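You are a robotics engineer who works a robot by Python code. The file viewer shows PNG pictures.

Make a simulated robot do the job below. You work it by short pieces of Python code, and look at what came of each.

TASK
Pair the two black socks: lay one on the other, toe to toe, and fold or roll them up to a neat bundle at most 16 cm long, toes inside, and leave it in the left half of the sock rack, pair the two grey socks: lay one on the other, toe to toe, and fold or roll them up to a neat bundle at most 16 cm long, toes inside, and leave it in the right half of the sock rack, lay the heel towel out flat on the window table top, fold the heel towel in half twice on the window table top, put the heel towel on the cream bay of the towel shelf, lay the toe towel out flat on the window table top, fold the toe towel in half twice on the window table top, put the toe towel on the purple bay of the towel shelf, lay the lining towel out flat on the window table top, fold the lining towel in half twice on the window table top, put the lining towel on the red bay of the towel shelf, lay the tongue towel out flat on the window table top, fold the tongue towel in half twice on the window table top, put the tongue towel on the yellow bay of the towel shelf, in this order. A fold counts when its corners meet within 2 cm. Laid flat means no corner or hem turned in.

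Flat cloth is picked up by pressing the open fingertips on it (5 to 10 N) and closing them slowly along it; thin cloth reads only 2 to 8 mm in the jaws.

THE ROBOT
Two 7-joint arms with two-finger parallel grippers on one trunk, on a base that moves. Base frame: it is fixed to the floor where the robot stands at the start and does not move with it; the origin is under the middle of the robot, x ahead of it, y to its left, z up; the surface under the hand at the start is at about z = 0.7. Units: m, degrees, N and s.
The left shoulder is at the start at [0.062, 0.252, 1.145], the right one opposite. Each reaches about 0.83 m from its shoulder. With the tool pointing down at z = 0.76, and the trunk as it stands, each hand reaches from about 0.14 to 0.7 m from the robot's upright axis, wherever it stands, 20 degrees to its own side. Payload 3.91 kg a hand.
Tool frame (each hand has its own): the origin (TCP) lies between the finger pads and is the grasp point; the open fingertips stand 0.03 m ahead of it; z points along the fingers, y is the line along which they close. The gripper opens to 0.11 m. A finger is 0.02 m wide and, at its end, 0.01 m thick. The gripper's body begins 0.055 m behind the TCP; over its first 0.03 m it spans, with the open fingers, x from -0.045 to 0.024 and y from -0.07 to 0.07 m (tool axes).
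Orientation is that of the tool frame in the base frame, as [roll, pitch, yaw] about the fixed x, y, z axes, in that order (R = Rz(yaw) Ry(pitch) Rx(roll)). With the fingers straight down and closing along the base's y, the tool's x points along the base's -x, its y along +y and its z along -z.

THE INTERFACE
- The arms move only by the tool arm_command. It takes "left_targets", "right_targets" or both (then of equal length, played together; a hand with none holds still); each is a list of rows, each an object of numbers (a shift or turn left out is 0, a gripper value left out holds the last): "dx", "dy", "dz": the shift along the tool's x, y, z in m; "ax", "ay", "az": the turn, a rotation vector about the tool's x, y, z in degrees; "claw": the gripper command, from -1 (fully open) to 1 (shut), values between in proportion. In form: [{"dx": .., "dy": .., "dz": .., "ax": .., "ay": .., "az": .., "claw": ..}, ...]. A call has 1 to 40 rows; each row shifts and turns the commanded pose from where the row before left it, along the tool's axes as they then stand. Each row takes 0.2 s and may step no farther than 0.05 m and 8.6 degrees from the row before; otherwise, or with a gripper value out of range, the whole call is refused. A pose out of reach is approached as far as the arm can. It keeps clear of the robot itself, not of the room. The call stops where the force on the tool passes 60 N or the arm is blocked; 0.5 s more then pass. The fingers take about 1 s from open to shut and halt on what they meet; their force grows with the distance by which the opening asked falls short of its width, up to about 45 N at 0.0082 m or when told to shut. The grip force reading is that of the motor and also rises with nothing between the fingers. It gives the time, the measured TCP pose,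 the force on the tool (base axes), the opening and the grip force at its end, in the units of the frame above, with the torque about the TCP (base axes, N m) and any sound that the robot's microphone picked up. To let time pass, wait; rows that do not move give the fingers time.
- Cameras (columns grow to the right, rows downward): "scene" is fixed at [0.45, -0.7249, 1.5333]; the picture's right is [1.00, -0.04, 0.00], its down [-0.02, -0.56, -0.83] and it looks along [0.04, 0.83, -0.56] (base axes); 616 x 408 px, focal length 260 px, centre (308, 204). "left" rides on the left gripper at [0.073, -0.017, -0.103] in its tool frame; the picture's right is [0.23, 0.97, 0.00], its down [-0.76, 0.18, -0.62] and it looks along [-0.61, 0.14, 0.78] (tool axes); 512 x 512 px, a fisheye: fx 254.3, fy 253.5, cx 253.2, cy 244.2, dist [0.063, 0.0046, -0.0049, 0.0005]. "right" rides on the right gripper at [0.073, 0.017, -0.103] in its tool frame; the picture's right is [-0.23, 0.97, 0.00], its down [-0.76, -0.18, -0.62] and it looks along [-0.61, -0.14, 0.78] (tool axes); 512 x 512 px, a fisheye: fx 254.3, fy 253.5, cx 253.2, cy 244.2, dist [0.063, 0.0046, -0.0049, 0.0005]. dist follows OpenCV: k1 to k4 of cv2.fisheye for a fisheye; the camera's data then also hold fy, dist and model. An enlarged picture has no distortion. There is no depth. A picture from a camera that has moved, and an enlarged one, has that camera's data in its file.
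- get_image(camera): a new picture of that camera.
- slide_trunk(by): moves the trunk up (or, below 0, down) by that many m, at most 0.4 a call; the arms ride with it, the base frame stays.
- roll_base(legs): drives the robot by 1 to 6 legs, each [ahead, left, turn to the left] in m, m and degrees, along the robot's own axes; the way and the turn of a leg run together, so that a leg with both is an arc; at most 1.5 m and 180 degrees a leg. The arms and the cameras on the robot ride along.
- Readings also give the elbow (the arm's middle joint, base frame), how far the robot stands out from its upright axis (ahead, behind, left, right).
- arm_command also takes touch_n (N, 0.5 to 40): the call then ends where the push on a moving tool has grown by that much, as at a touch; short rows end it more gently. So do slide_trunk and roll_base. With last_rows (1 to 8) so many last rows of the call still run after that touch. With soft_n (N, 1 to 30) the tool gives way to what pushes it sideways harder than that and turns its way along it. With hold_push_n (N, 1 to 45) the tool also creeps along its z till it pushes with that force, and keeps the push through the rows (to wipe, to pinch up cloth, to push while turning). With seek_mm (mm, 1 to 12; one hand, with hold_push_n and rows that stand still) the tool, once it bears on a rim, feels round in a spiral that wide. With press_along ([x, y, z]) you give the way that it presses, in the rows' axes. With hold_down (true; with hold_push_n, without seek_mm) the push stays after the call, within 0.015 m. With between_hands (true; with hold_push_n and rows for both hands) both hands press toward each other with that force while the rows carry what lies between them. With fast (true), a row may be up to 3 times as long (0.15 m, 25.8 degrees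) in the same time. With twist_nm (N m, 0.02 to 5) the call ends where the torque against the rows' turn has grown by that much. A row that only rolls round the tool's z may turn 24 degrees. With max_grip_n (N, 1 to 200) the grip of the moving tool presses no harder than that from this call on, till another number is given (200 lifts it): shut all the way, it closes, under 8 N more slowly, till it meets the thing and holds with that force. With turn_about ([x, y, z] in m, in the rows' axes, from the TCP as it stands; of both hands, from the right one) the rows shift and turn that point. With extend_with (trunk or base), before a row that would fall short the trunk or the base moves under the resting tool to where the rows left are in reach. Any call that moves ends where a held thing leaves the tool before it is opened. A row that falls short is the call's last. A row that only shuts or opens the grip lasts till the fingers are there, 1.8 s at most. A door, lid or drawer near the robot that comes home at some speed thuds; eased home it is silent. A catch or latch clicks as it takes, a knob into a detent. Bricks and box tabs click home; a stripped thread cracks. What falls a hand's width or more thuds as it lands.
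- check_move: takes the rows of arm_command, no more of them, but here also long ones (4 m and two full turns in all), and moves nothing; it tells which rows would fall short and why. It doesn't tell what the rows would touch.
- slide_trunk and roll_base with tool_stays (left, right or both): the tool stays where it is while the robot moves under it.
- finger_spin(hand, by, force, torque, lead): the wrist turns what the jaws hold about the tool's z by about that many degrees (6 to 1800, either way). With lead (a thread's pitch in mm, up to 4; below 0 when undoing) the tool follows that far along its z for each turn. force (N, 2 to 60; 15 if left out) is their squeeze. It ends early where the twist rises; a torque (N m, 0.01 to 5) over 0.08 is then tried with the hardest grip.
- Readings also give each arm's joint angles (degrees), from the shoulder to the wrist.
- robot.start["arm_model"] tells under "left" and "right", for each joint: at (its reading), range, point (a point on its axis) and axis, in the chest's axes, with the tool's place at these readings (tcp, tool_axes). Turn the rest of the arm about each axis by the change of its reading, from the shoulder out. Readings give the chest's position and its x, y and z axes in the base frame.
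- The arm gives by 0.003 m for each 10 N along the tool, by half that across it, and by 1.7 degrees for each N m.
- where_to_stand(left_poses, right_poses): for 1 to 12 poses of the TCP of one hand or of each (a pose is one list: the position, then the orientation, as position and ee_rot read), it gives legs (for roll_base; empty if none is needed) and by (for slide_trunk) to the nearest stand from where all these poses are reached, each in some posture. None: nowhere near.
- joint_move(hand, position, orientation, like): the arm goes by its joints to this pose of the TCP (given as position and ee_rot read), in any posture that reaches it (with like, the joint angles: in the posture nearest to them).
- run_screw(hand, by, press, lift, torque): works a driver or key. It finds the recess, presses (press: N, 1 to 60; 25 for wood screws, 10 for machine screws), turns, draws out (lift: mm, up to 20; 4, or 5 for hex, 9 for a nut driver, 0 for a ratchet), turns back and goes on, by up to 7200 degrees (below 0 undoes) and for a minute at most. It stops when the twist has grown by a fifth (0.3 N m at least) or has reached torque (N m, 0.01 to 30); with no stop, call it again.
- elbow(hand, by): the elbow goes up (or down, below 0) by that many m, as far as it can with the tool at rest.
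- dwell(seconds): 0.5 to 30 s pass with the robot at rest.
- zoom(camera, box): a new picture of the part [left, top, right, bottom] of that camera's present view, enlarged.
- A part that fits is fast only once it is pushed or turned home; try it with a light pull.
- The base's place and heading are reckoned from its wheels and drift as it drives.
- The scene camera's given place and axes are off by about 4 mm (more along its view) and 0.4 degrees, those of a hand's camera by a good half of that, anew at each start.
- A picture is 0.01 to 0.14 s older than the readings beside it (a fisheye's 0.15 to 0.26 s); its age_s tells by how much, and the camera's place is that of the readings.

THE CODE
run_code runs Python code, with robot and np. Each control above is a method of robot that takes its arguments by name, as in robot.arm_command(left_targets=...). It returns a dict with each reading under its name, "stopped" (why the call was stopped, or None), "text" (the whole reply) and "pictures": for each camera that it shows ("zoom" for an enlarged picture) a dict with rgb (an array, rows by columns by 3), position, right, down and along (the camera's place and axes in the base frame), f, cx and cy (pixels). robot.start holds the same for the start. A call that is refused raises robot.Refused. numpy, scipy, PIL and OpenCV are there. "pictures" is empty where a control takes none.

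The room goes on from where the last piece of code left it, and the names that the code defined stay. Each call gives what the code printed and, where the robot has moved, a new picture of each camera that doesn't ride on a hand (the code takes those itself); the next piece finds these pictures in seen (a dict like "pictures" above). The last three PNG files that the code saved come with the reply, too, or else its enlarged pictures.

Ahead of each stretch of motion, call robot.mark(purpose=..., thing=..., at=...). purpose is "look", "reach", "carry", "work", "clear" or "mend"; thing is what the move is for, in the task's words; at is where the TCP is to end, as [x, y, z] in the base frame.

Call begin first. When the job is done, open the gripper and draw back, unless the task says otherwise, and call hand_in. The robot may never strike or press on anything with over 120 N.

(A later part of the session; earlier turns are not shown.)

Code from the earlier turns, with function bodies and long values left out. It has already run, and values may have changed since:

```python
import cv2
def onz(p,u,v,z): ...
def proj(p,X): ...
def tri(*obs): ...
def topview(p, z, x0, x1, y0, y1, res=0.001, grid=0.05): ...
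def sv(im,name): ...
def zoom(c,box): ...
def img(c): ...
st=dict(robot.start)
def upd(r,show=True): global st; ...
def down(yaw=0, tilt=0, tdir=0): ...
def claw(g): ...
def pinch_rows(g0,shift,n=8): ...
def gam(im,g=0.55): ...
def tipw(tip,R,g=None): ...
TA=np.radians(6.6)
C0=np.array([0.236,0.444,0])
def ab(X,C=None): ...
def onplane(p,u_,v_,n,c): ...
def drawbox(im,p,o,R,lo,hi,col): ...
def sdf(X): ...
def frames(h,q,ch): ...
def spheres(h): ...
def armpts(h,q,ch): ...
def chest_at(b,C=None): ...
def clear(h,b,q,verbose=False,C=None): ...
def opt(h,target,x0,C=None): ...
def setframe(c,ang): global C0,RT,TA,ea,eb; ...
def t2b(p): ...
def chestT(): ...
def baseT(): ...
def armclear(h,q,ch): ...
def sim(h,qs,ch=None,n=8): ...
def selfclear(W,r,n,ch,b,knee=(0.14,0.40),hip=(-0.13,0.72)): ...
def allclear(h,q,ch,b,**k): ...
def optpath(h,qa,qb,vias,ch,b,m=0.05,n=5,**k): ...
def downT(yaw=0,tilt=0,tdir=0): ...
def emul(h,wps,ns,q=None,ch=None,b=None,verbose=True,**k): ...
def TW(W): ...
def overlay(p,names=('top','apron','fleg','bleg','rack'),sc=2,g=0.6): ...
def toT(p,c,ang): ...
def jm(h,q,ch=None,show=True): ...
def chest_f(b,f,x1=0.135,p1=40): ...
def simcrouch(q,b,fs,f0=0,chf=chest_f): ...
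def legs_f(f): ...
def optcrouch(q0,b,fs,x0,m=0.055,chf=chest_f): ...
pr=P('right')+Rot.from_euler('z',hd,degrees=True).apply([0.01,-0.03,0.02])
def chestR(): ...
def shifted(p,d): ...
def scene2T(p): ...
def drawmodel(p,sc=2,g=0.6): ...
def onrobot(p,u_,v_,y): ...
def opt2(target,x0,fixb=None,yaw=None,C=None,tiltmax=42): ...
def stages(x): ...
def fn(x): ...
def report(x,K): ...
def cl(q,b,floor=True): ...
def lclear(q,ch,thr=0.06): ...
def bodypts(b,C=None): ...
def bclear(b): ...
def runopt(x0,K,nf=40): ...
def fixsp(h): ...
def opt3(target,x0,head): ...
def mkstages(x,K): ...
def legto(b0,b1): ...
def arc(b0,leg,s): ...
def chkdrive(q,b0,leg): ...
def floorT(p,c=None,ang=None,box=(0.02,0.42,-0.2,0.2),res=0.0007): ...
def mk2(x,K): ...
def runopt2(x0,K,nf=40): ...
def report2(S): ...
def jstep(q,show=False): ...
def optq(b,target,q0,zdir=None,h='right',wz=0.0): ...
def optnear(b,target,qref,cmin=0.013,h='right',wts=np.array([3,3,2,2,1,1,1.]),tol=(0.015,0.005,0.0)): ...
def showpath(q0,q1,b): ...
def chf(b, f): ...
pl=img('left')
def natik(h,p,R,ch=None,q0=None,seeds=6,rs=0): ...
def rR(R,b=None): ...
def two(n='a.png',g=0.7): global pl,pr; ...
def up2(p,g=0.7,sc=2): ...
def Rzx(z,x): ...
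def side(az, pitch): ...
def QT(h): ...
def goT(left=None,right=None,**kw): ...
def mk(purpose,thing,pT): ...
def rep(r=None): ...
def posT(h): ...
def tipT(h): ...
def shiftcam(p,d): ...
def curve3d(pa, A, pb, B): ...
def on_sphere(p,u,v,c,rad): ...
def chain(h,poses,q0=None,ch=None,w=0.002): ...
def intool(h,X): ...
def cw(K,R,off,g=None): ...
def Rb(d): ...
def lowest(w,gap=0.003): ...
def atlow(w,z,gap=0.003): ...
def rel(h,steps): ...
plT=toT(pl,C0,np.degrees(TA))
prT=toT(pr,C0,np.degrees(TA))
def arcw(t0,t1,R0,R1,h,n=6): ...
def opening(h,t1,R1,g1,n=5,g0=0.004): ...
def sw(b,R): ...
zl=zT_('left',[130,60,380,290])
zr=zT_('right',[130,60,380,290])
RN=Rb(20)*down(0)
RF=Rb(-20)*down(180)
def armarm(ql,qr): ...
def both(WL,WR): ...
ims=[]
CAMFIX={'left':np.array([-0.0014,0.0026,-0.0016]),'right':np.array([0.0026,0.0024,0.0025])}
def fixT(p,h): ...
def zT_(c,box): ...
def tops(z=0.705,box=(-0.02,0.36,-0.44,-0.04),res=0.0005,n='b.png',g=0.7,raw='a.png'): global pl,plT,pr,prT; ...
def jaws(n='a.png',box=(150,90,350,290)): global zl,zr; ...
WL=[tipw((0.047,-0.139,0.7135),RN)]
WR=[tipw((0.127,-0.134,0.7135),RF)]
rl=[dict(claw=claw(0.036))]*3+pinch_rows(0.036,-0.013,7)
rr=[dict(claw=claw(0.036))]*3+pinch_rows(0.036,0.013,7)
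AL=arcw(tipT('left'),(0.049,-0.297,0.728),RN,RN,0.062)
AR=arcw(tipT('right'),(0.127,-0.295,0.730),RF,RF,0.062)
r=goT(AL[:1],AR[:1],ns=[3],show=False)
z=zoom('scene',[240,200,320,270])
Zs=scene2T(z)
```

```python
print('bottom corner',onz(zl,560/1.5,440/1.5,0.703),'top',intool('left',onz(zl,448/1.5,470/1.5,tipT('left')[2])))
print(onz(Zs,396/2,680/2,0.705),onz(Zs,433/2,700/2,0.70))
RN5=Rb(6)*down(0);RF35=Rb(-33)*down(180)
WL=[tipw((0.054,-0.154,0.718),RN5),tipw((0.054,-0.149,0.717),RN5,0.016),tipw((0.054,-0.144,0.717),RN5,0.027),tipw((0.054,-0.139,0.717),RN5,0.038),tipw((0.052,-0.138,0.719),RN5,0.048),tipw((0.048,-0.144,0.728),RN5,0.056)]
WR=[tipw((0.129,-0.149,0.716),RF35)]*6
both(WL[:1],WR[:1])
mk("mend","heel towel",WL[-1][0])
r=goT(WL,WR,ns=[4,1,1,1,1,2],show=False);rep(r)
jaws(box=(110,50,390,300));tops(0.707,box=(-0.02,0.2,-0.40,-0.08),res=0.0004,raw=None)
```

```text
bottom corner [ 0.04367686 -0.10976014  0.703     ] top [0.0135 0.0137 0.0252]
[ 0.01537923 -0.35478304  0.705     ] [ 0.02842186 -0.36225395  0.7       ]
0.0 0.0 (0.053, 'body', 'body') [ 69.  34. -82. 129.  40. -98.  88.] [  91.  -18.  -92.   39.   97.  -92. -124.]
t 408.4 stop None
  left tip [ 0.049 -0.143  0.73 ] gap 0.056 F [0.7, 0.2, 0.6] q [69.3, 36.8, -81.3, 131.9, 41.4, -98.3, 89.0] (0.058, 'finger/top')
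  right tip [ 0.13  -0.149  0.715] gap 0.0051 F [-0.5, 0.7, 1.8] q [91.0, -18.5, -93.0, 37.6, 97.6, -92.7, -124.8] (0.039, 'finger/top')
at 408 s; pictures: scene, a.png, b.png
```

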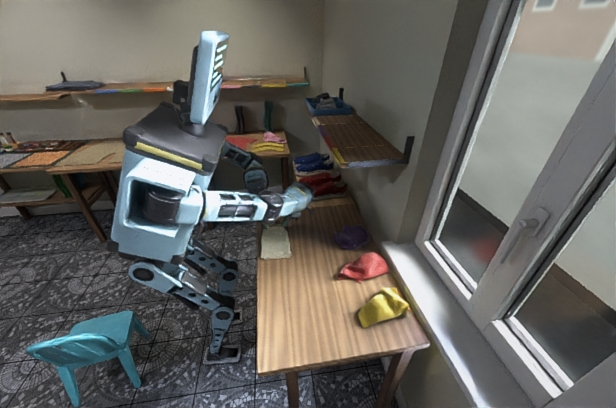

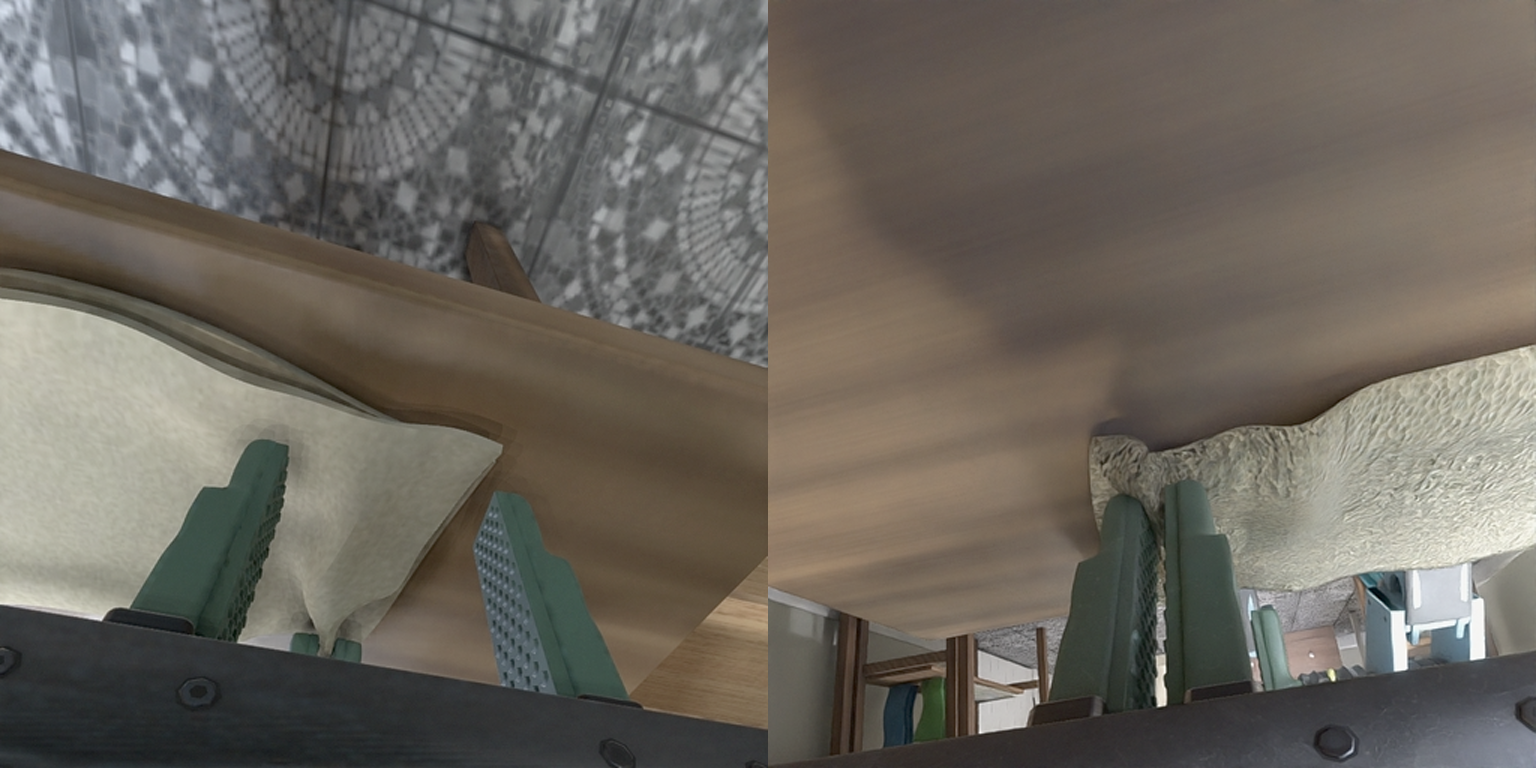

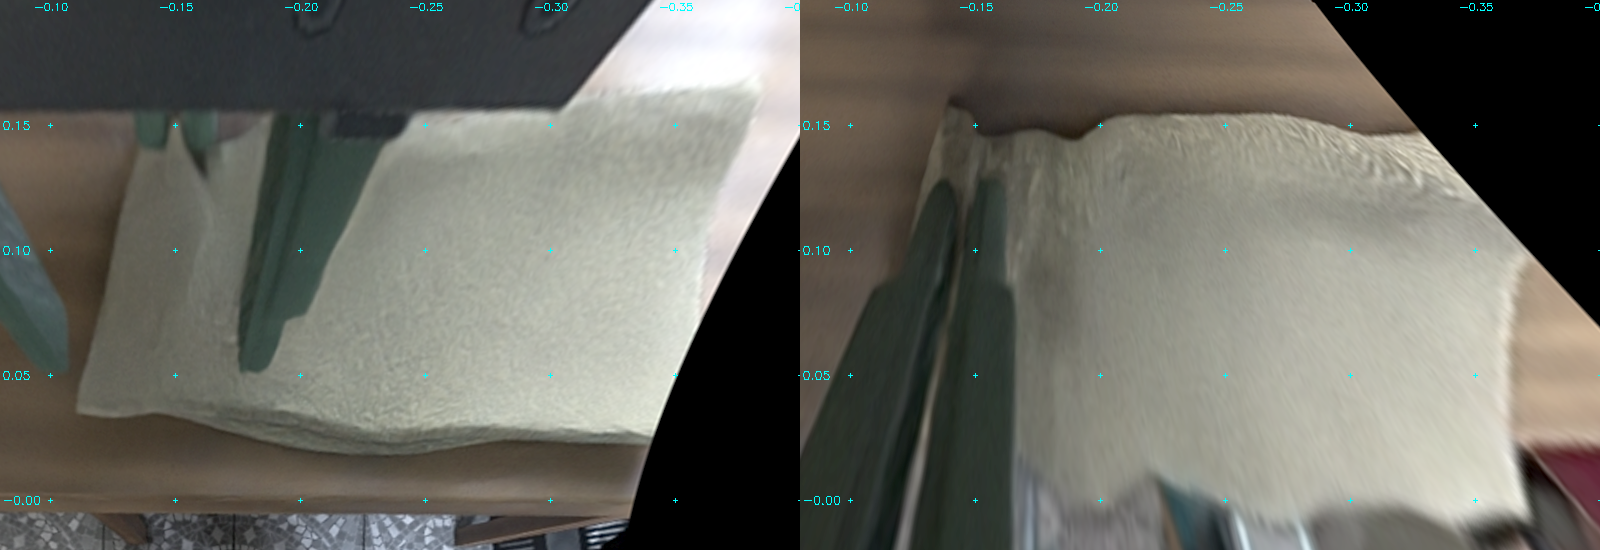

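```python
RN0=Rb(3)*down(0)
mk("work","heel towel",(0.058,-0.149,0.74))
r=goT([tipw((0.058,-0.149,0.7115),RN0)],None,ns=[2],show=False)
rl=[dict(claw=claw(0.056))]*3+pinch_rows(0.056,-0.021,10)
r=upd(robot.arm_command(left_targets=rl,hold_push_n=10),False);rep(r)
jaws()
```

```text
t 412.4 stop None
  left tip [ 0.058 -0.168  0.708] gap 0.0096 F [0.0, 3.1, 10.7] q [68.5, 31.2, -81.0, 123.8, 42.5, -97.4, 87.3] (0.036, 'finger/top')
  right tip [ 0.129 -0.149  0.715] gap 0.0051 F [0.5, -0.5, 1.4] q [91.0, -18.5, -93.0, 37.6, 97.6, -92.7, -124.8] (0.039, 'finger/top')
at 412 s; pictures: scene, a.png
```

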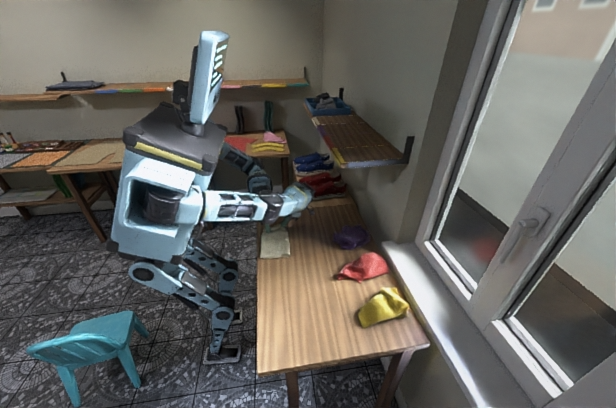

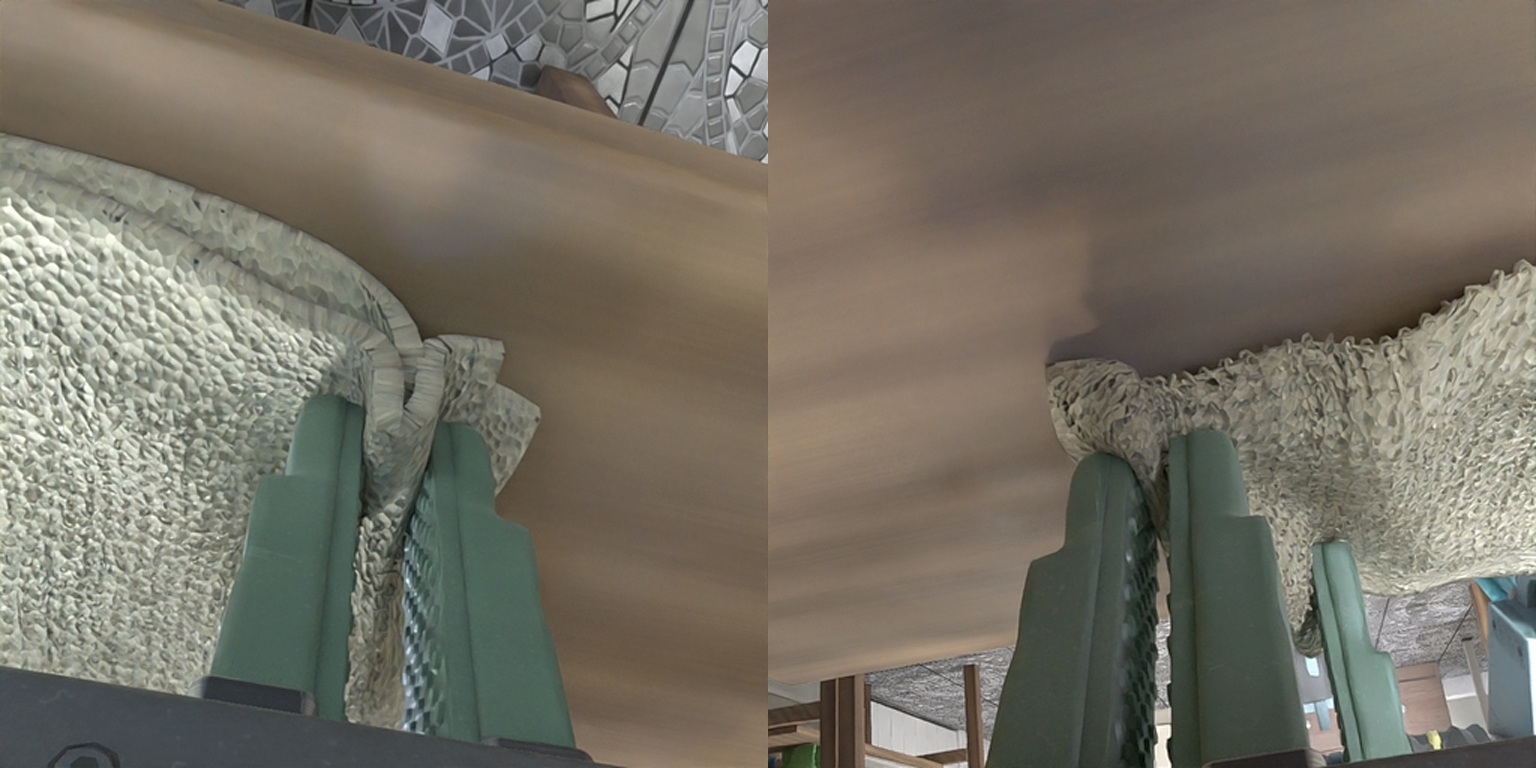

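```python
RN15=Rb(14)*down(0);RF25=Rb(-26)*down(180)
AL=arcw(tipT('left'),(0.046,-0.279,0.726),QT('left'),RN15,0.048);AR=arcw(tipT('right'),(0.128,-0.295,0.728),QT('right'),RF25,0.055)
both(AL[1::2],AR[1::2])
mk("work","heel towel",AR[-1][0])
r=goT(AL,AR,ns=[2]*6,show=False);rep(r)
jaws(box=(90,50,420,300));tops(0.709,box=(-0.02,0.2,-0.40,-0.08),res=0.0004,raw=None)
z=zoom('scene',[240,200,320,270]); Zs=scene2T(z);sv(up2(z),'c.png')
```

```text
0.0 0.0 (0.05, 'body', 'body') [  72.   26.  -80.  128.   43. -106.   93.] [  96.   -6.  -91.   62.   99.  -94. -113.]
0.0 0.0 (0.057, 'body', 'body') [  72.   15.  -83.  124.   39. -110.   97.] [  97.    8.  -91.   79.   97.  -92. -110.]
0.0 0.0 (0.063, 'body', 'body') [  71.   11.  -89.  118.   31. -106.   98.] [  94.   14.  -94.   82.   93.  -88. -113.]
t 415.2 stop None
  left tip [ 0.048 -0.284  0.725] gap 0.0077 F [6.5, -2.1, 5.7] q [78.9, 10.7, -95.5, 117.6, 37.0, -100.0, 105.5] (0.053, 'finger/top')
  right tip [ 0.124 -0.295  0.728] gap 0.0038 F [-4.5, 1.3, 2.0] q [92.4, 14.1, -91.6, 82.5, 91.8, -89.2, -112.6] (0.053, 'finger/top')
at 415 s; pictures: scene, a.png, b.png, c.png
```

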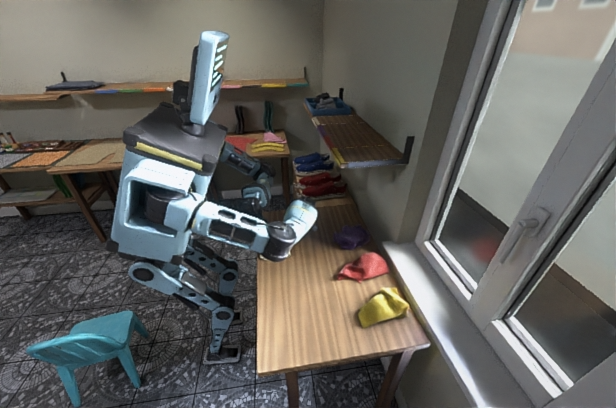

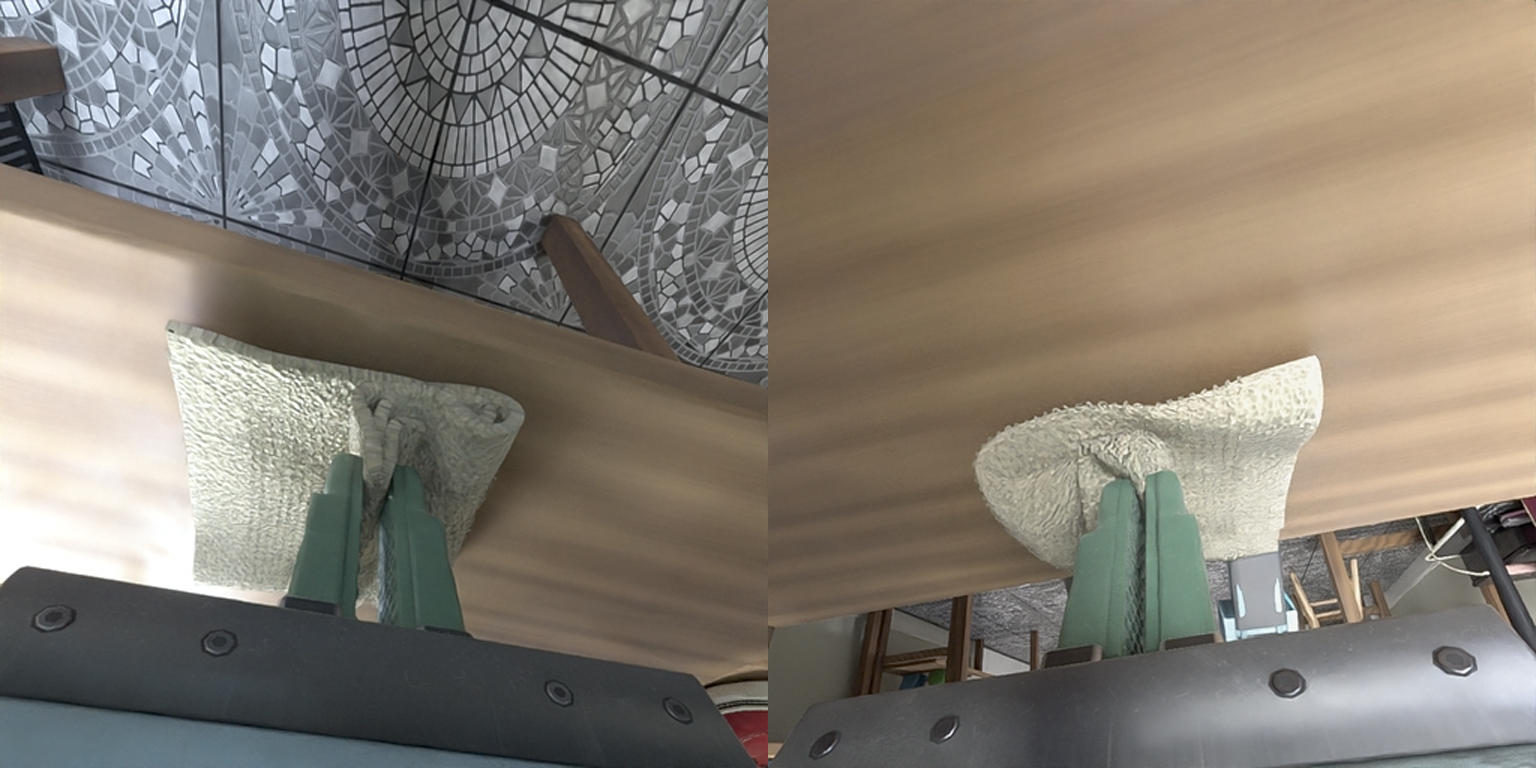

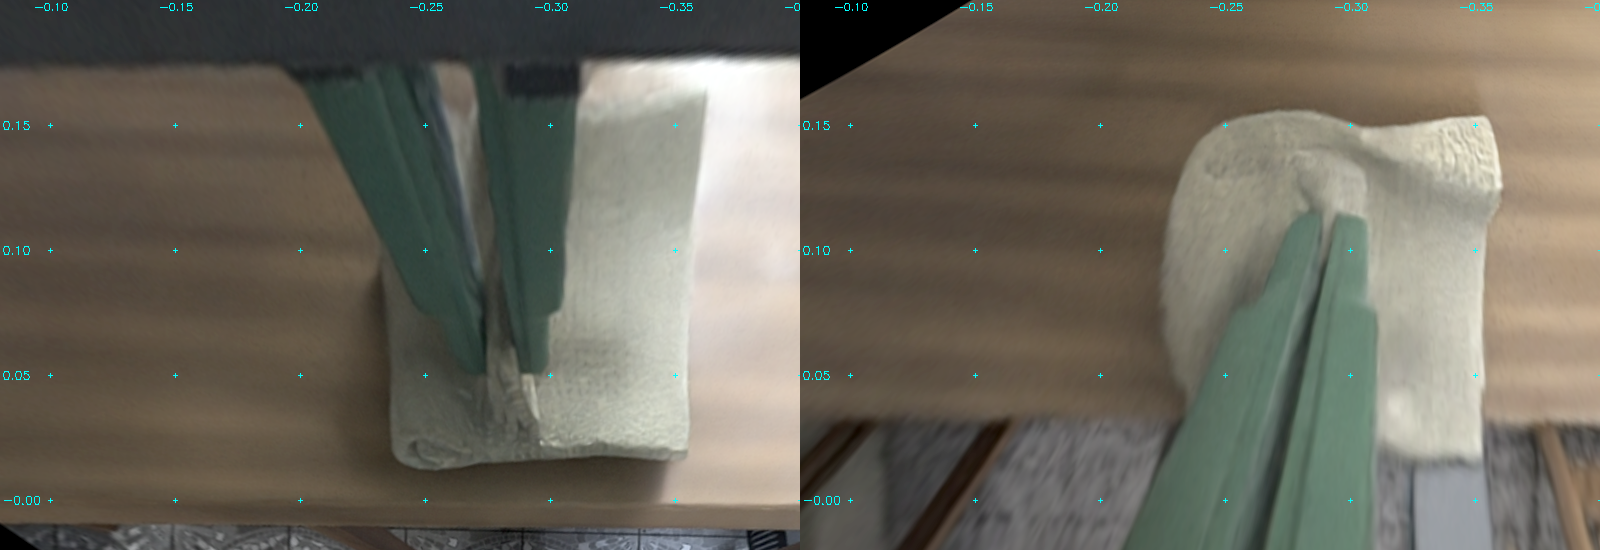

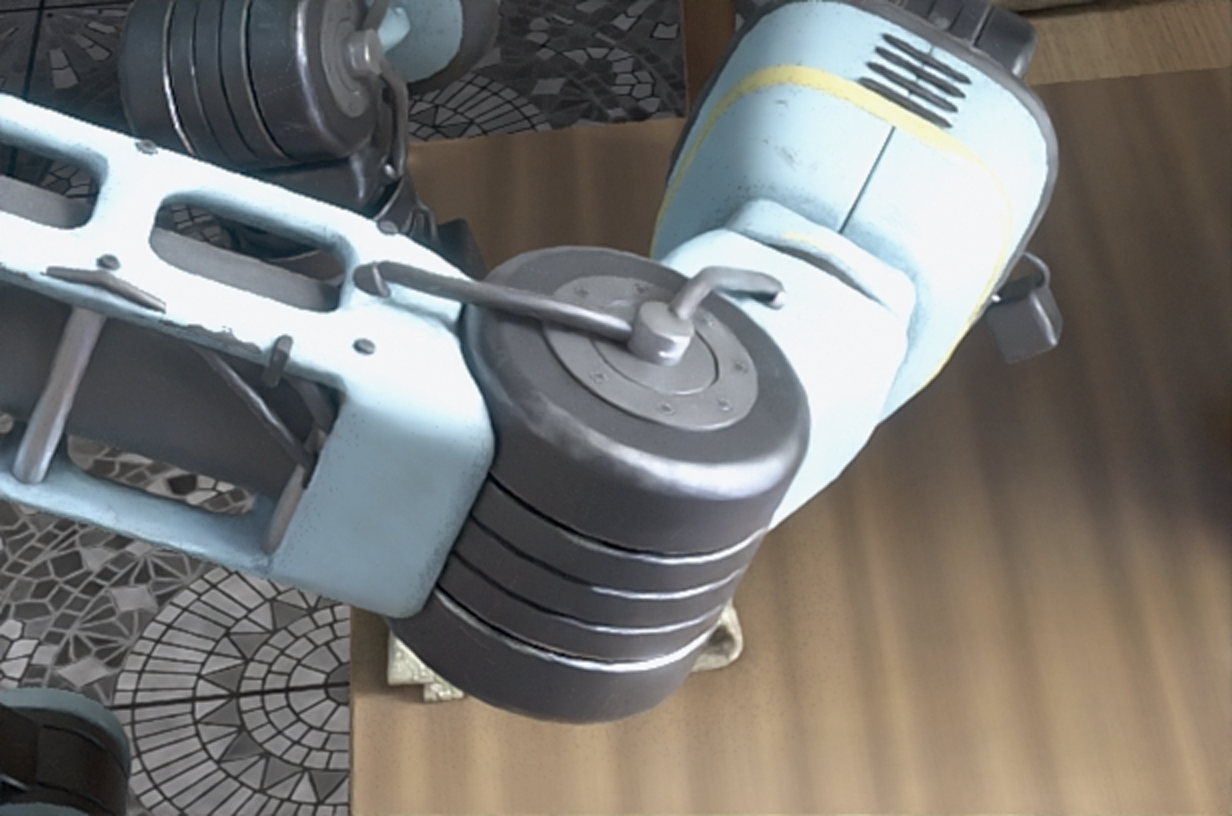

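```python
WL=opening('left',(0.047,-0.284-0.029,0.7295),RN15,0.072,n=5,g0=0.008)
WR=opening('right',(0.126,-0.295-0.026,0.732),RF25,0.066,n=5,g0=0.004)
mk("clear","heel towel",WR[-1][0])
r=goT(WL,WR,ns=[1]*5,show=False);rep(r)
jaws(box=(90,50,420,300));tops(0.714,box=(-0.02,0.2,-0.40,-0.16),res=0.0003,raw=None)
```

```text
t 416.6 stop None
  left tip [ 0.046 -0.309  0.727] gap 0.072 F [-0.3, 1.1, 0.3] q [79.0, 5.3, -95.3, 112.9, 38.3, -101.2, 106.0] (0.055, 'finger/top')
  right tip [ 0.128 -0.321  0.73 ] gap 0.0667 F [0.1, -0.9, -0.3] q [93.4, 17.9, -92.5, 85.3, 91.9, -88.8, -113.6] (0.055, 'finger/top')
at 417 s; pictures: scene, a.png, b.png
```

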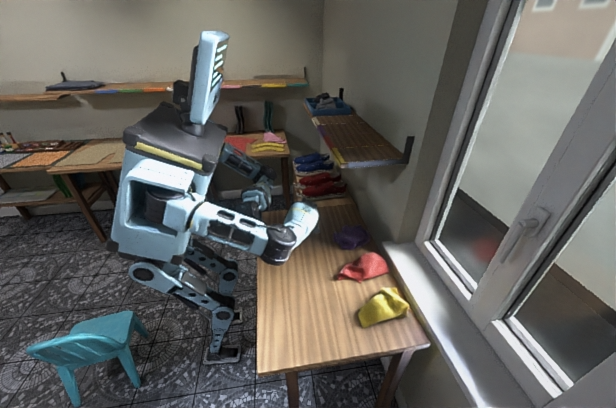

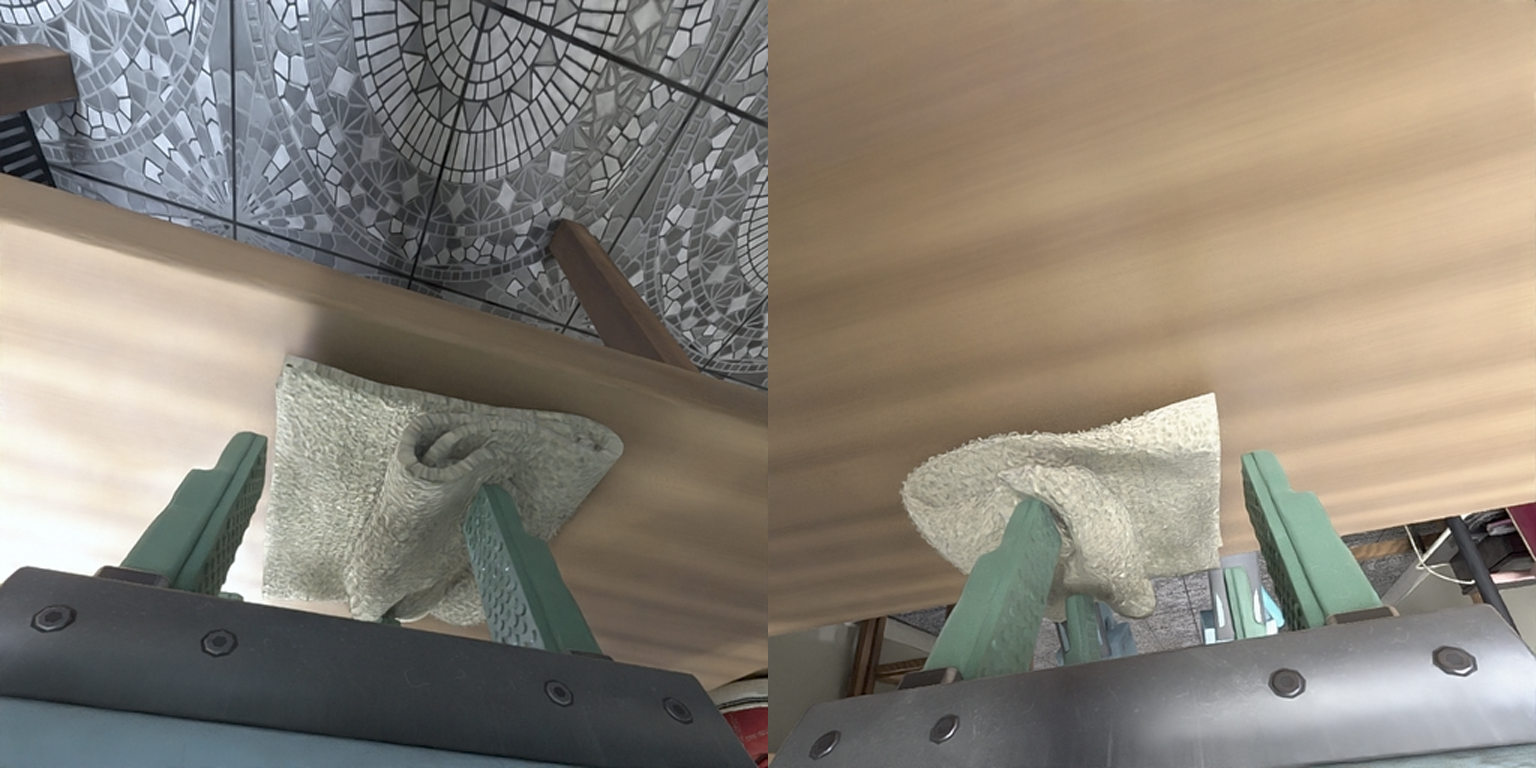

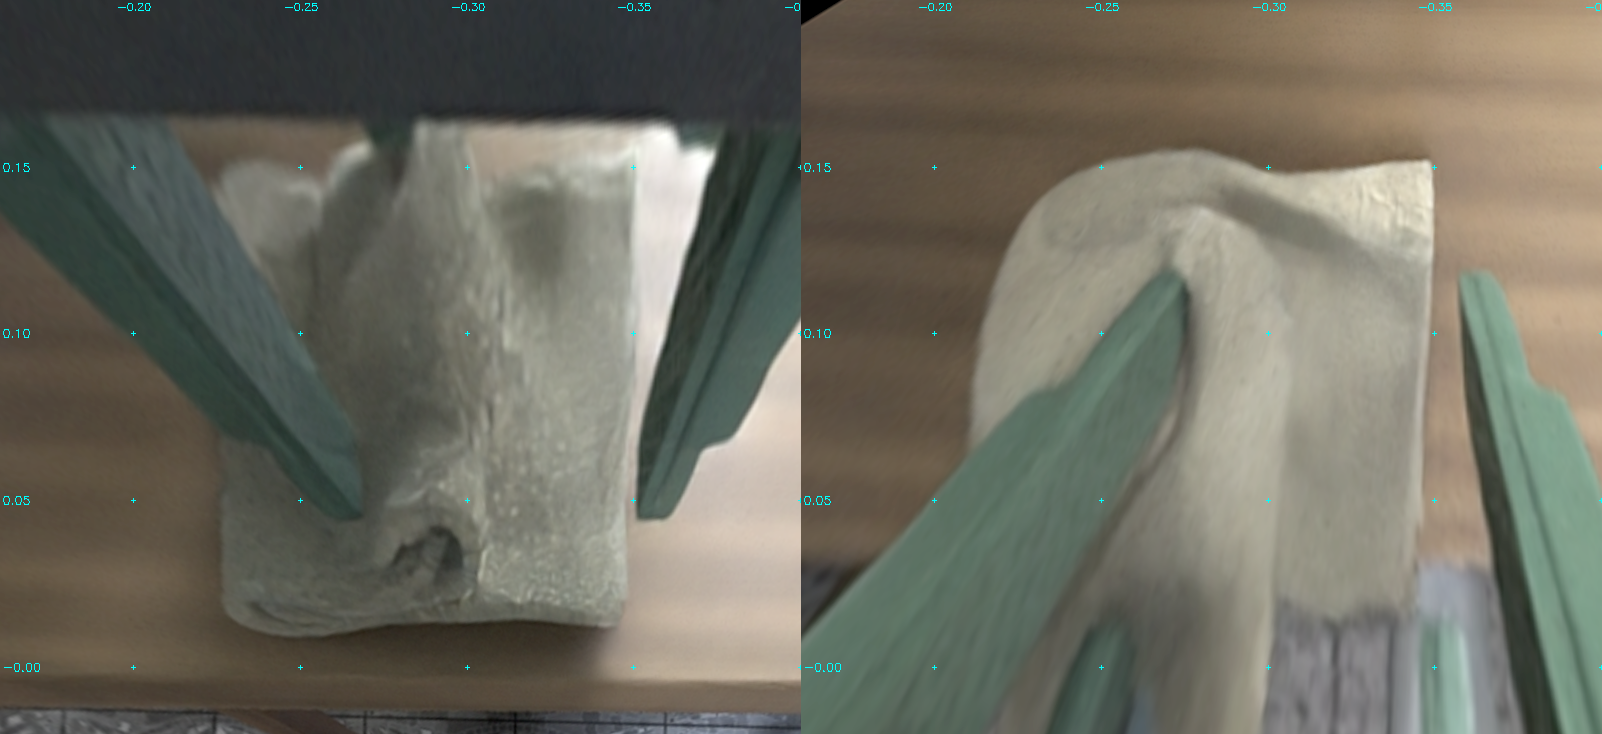

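```python
def sweep(h,R,steps):
    t0=tipT(h);return [tipw(t0+np.array(d),R,g) for d,g in steps]
WL=sweep('left',RN15,[((0,-0.012,0),None),((0,-0.024,-0.001),None),((0,-0.036,-0.002),None),((0,-0.048,-0.002),None),((0,-0.058,0.002),None),((0,-0.062,0.015),None),((0,-0.04,0.04),None)])
WR=sweep('right',RF25,[((0,-0.010,0),None),((0,-0.020,0),None),((0,-0.030,0),None),((0,-0.040,0),None),((0,-0.048,0.004),None),((0,-0.052,0.016),None),((0,-0.035,0.04),None)])
mk("work","heel towel",WR[-2][0])
r=goT(WL,WR,ns=[1,1,1,1,1,1,2],show=False);rep(r)
jaws(box=(90,50,420,300));tops(0.714,box=(-0.02,0.2,-0.40,-0.16),res=0.0003,raw=None)
```

```text
t 418.6 stop None
  left tip [ 0.046 -0.349  0.767] gap 0.072 F [0.4, 1.0, -0.3] q [84.2, -1.9, -93.4, 110.0, 44.8, -103.5, 108.9] (0.095, 'finger/top')
  right tip [ 0.129 -0.356  0.769] gap 0.0667 F [-1.0, 1.1, 0.3] q [96.9, 24.6, -91.0, 93.1, 94.9, -91.6, -112.5] (0.094, 'finger/top')
at 419 s; pictures: scene, a.png, b.png
```

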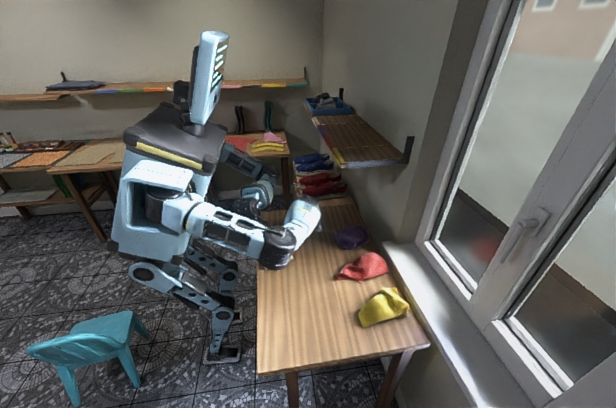

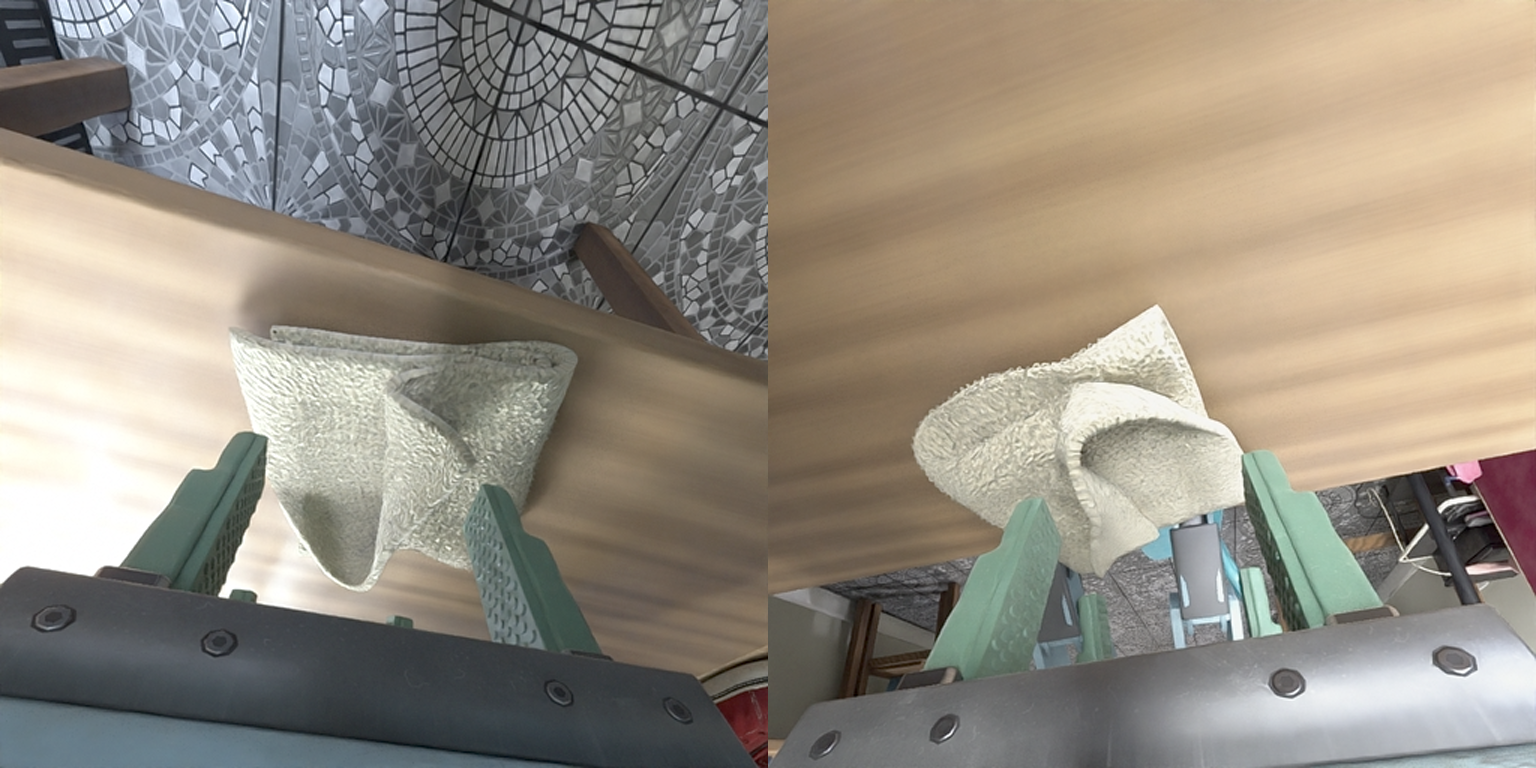

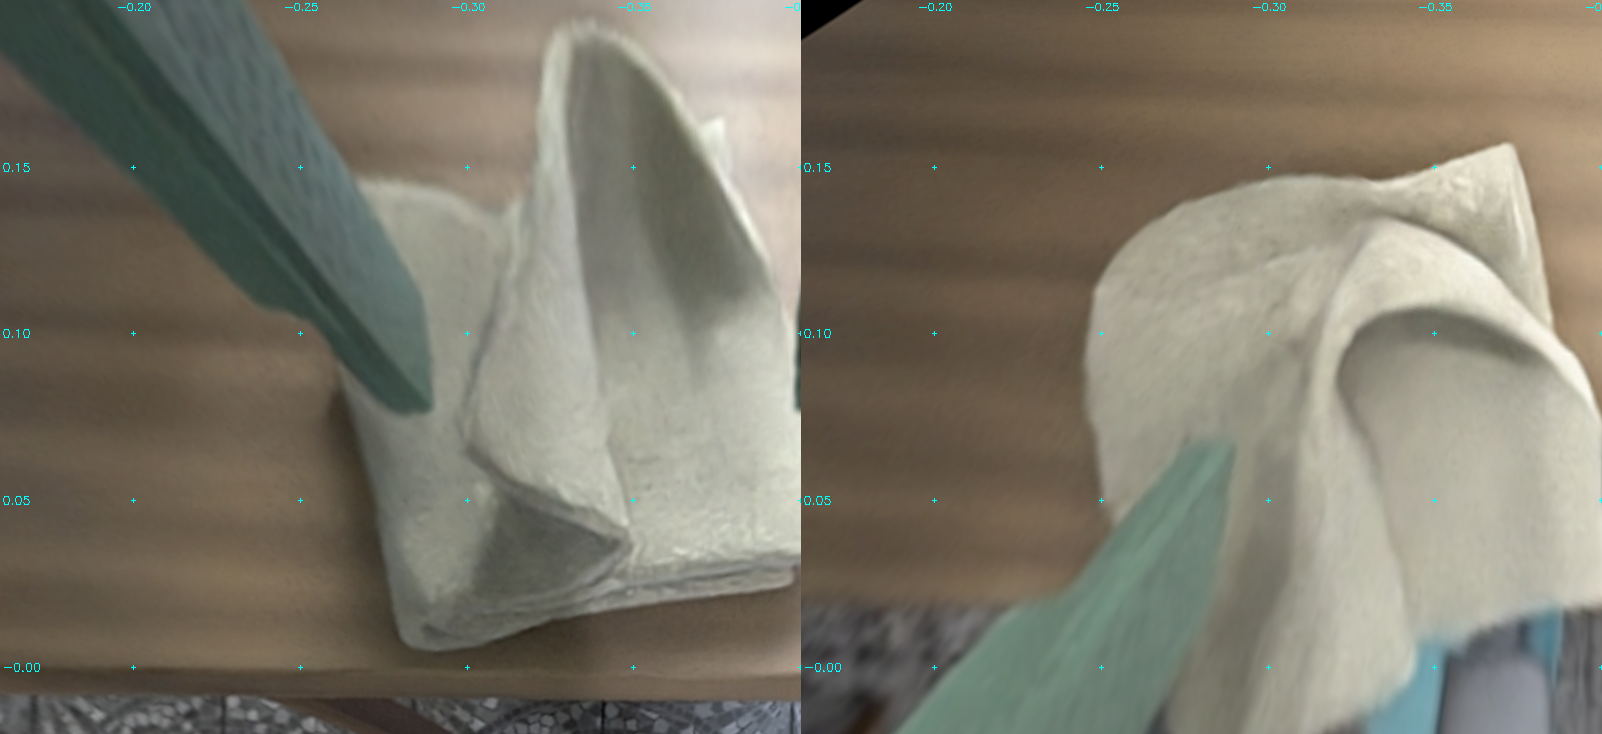

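```python
zl=zT_('left',[160,100,340,280]);zr=zT_('right',[130,90,340,270]);sv(up2(zl,0.9),'a.png');sv(up2(zr,0.9),'b.png')
```

```text
at 419 s; pictures: a.png, b.png
```

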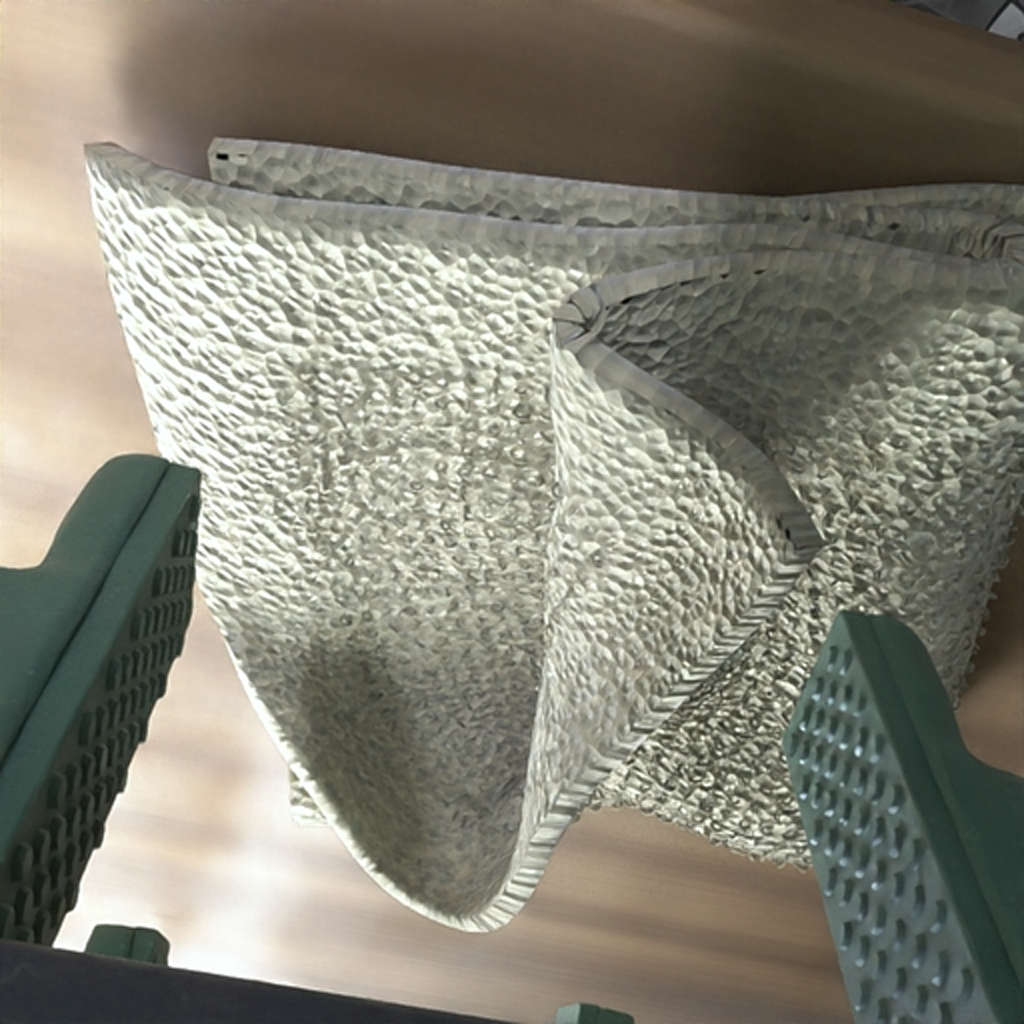

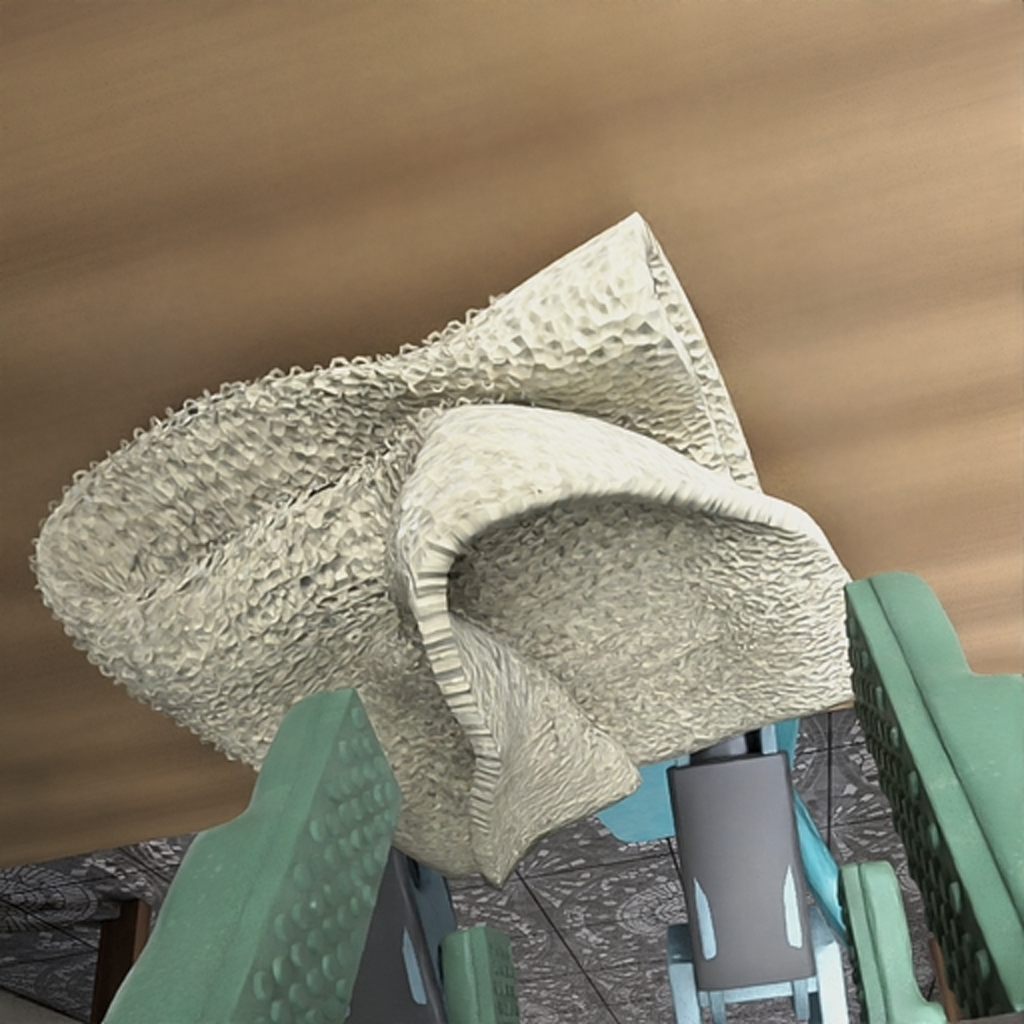

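```python
K4,e=tri((zl,822/2,543/2),(zr,497/2,883/2));print('L4 corner',K4,e)
print('hood',tri((zl,480/2,925/2),(zr,470/2,530/2)))
print('fold',tri((zl,560/2,325/2),(zr,638/2,778/2)))
for c in curve3d(zl,np.array([(740,660),(640,740),(560,820),(350,850),(250,700)])/2,zr,np.array([(497,883),(480,760),(435,620),(440,550),(520,505),(640,490),(800,520),(850,590)])/2): print(c)
print('L3',onz(zl,88/2,148/2,0.708),onz(zl,88/2,148/2,0.712),'L2',onz(zl,212/2,145/2,0.705),'base crease end',onz(zr,638/2,214/2,0.703),'spine',onz(zr,36/2,560/2,0.712))
```

```text
L4 corner [ 0.0357 -0.3133  0.7541] [0.0003, 0.0003]
hood (array([ 0.1398, -0.3393,  0.7478]), [0.0025, 0.0025])
fold (array([ 0.0295, -0.3488,  0.7303]), [0.0007, 0.0007])
(array([ 0.0536, -0.3178,  0.7579]), [0.0, 0.0])
(array([ 0.0797, -0.3238,  0.7509]), [0.0, 0.0])
(array([ 0.1155, -0.3279,  0.7398]), [0.0, 0.0])
(array([ 0.134 , -0.3631,  0.741 ]), [0.0, 0.0])
(array([ 0.1108, -0.3847,  0.7302]), [0.0001, 0.0001])
L3 [ 0.03375087 -0.41443781  0.708     ] [ 0.03165113 -0.41325896  0.712     ] L2 [ 0.03069759 -0.3987492   0.705     ] base crease end [ 0.14933527 -0.37309446  0.703     ] spine [ 0.12054126 -0.25261562  0.712     ]
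at 419 s; pictures: none, as the robot has not moved
```

```python
gl=0.072;gr=0.0667
WL=[tipw((0.05,f-gl/2,z),RN15) for f,z in [(-0.294,0.758),(-0.296,0.739),(-0.315,0.738),(-0.335,0.739),(-0.355,0.740),(-0.372,0.738),(-0.378,0.748),(-0.35,0.775)]]
WR=[tipw((0.12,f-gr/2,z),Rb(-30)*down(180)) for f,z in [(-0.300,0.758),(-0.303,0.741),(-0.316,0.741),(-0.330,0.742),(-0.345,0.742),(-0.358,0.741),(-0.364,0.750),(-0.35,0.775)]]
both(WL[1:6:4],WR[1:6:4])
mk("mend","heel towel",WL[-3][0])
r=goT(WL,WR,ns=[2,2,1,1,1,1,1,2],show=False);rep(r)
jaws(box=(90,50,420,300));tops(0.714,box=(-0.02,0.2,-0.46,-0.22),res=0.0003,raw=None)
```

```text
0.0 0.0 (0.057, 'body', 'body') [  83.    1.  -96.  110.   42. -100.  108.] [  94.   20.  -92.   86.   96.  -91. -115.]
0.0 0.0 (0.058, 'body', 'body') [ 82. -12. -96.  94.  42. -98. 106.] [  94.   28.  -92.   91.   96.  -91. -118.]
t 421.3 stop None
  left tip [ 0.051 -0.385  0.775] gap 0.072 F [0.8, -0.2, -0.6] q [84.6, -8.3, -92.5, 102.4, 45.0, -103.5, 107.3] (0.103, 'finger/top')
  right tip [ 0.12  -0.384  0.777] gap 0.0667 F [-0.1, 0.1, 0.2] q [96.3, 28.3, -90.2, 93.9, 98.0, -94.0, -115.2] (0.1, 'finger/top')
at 421 s; pictures: scene, a.png, b.png
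```

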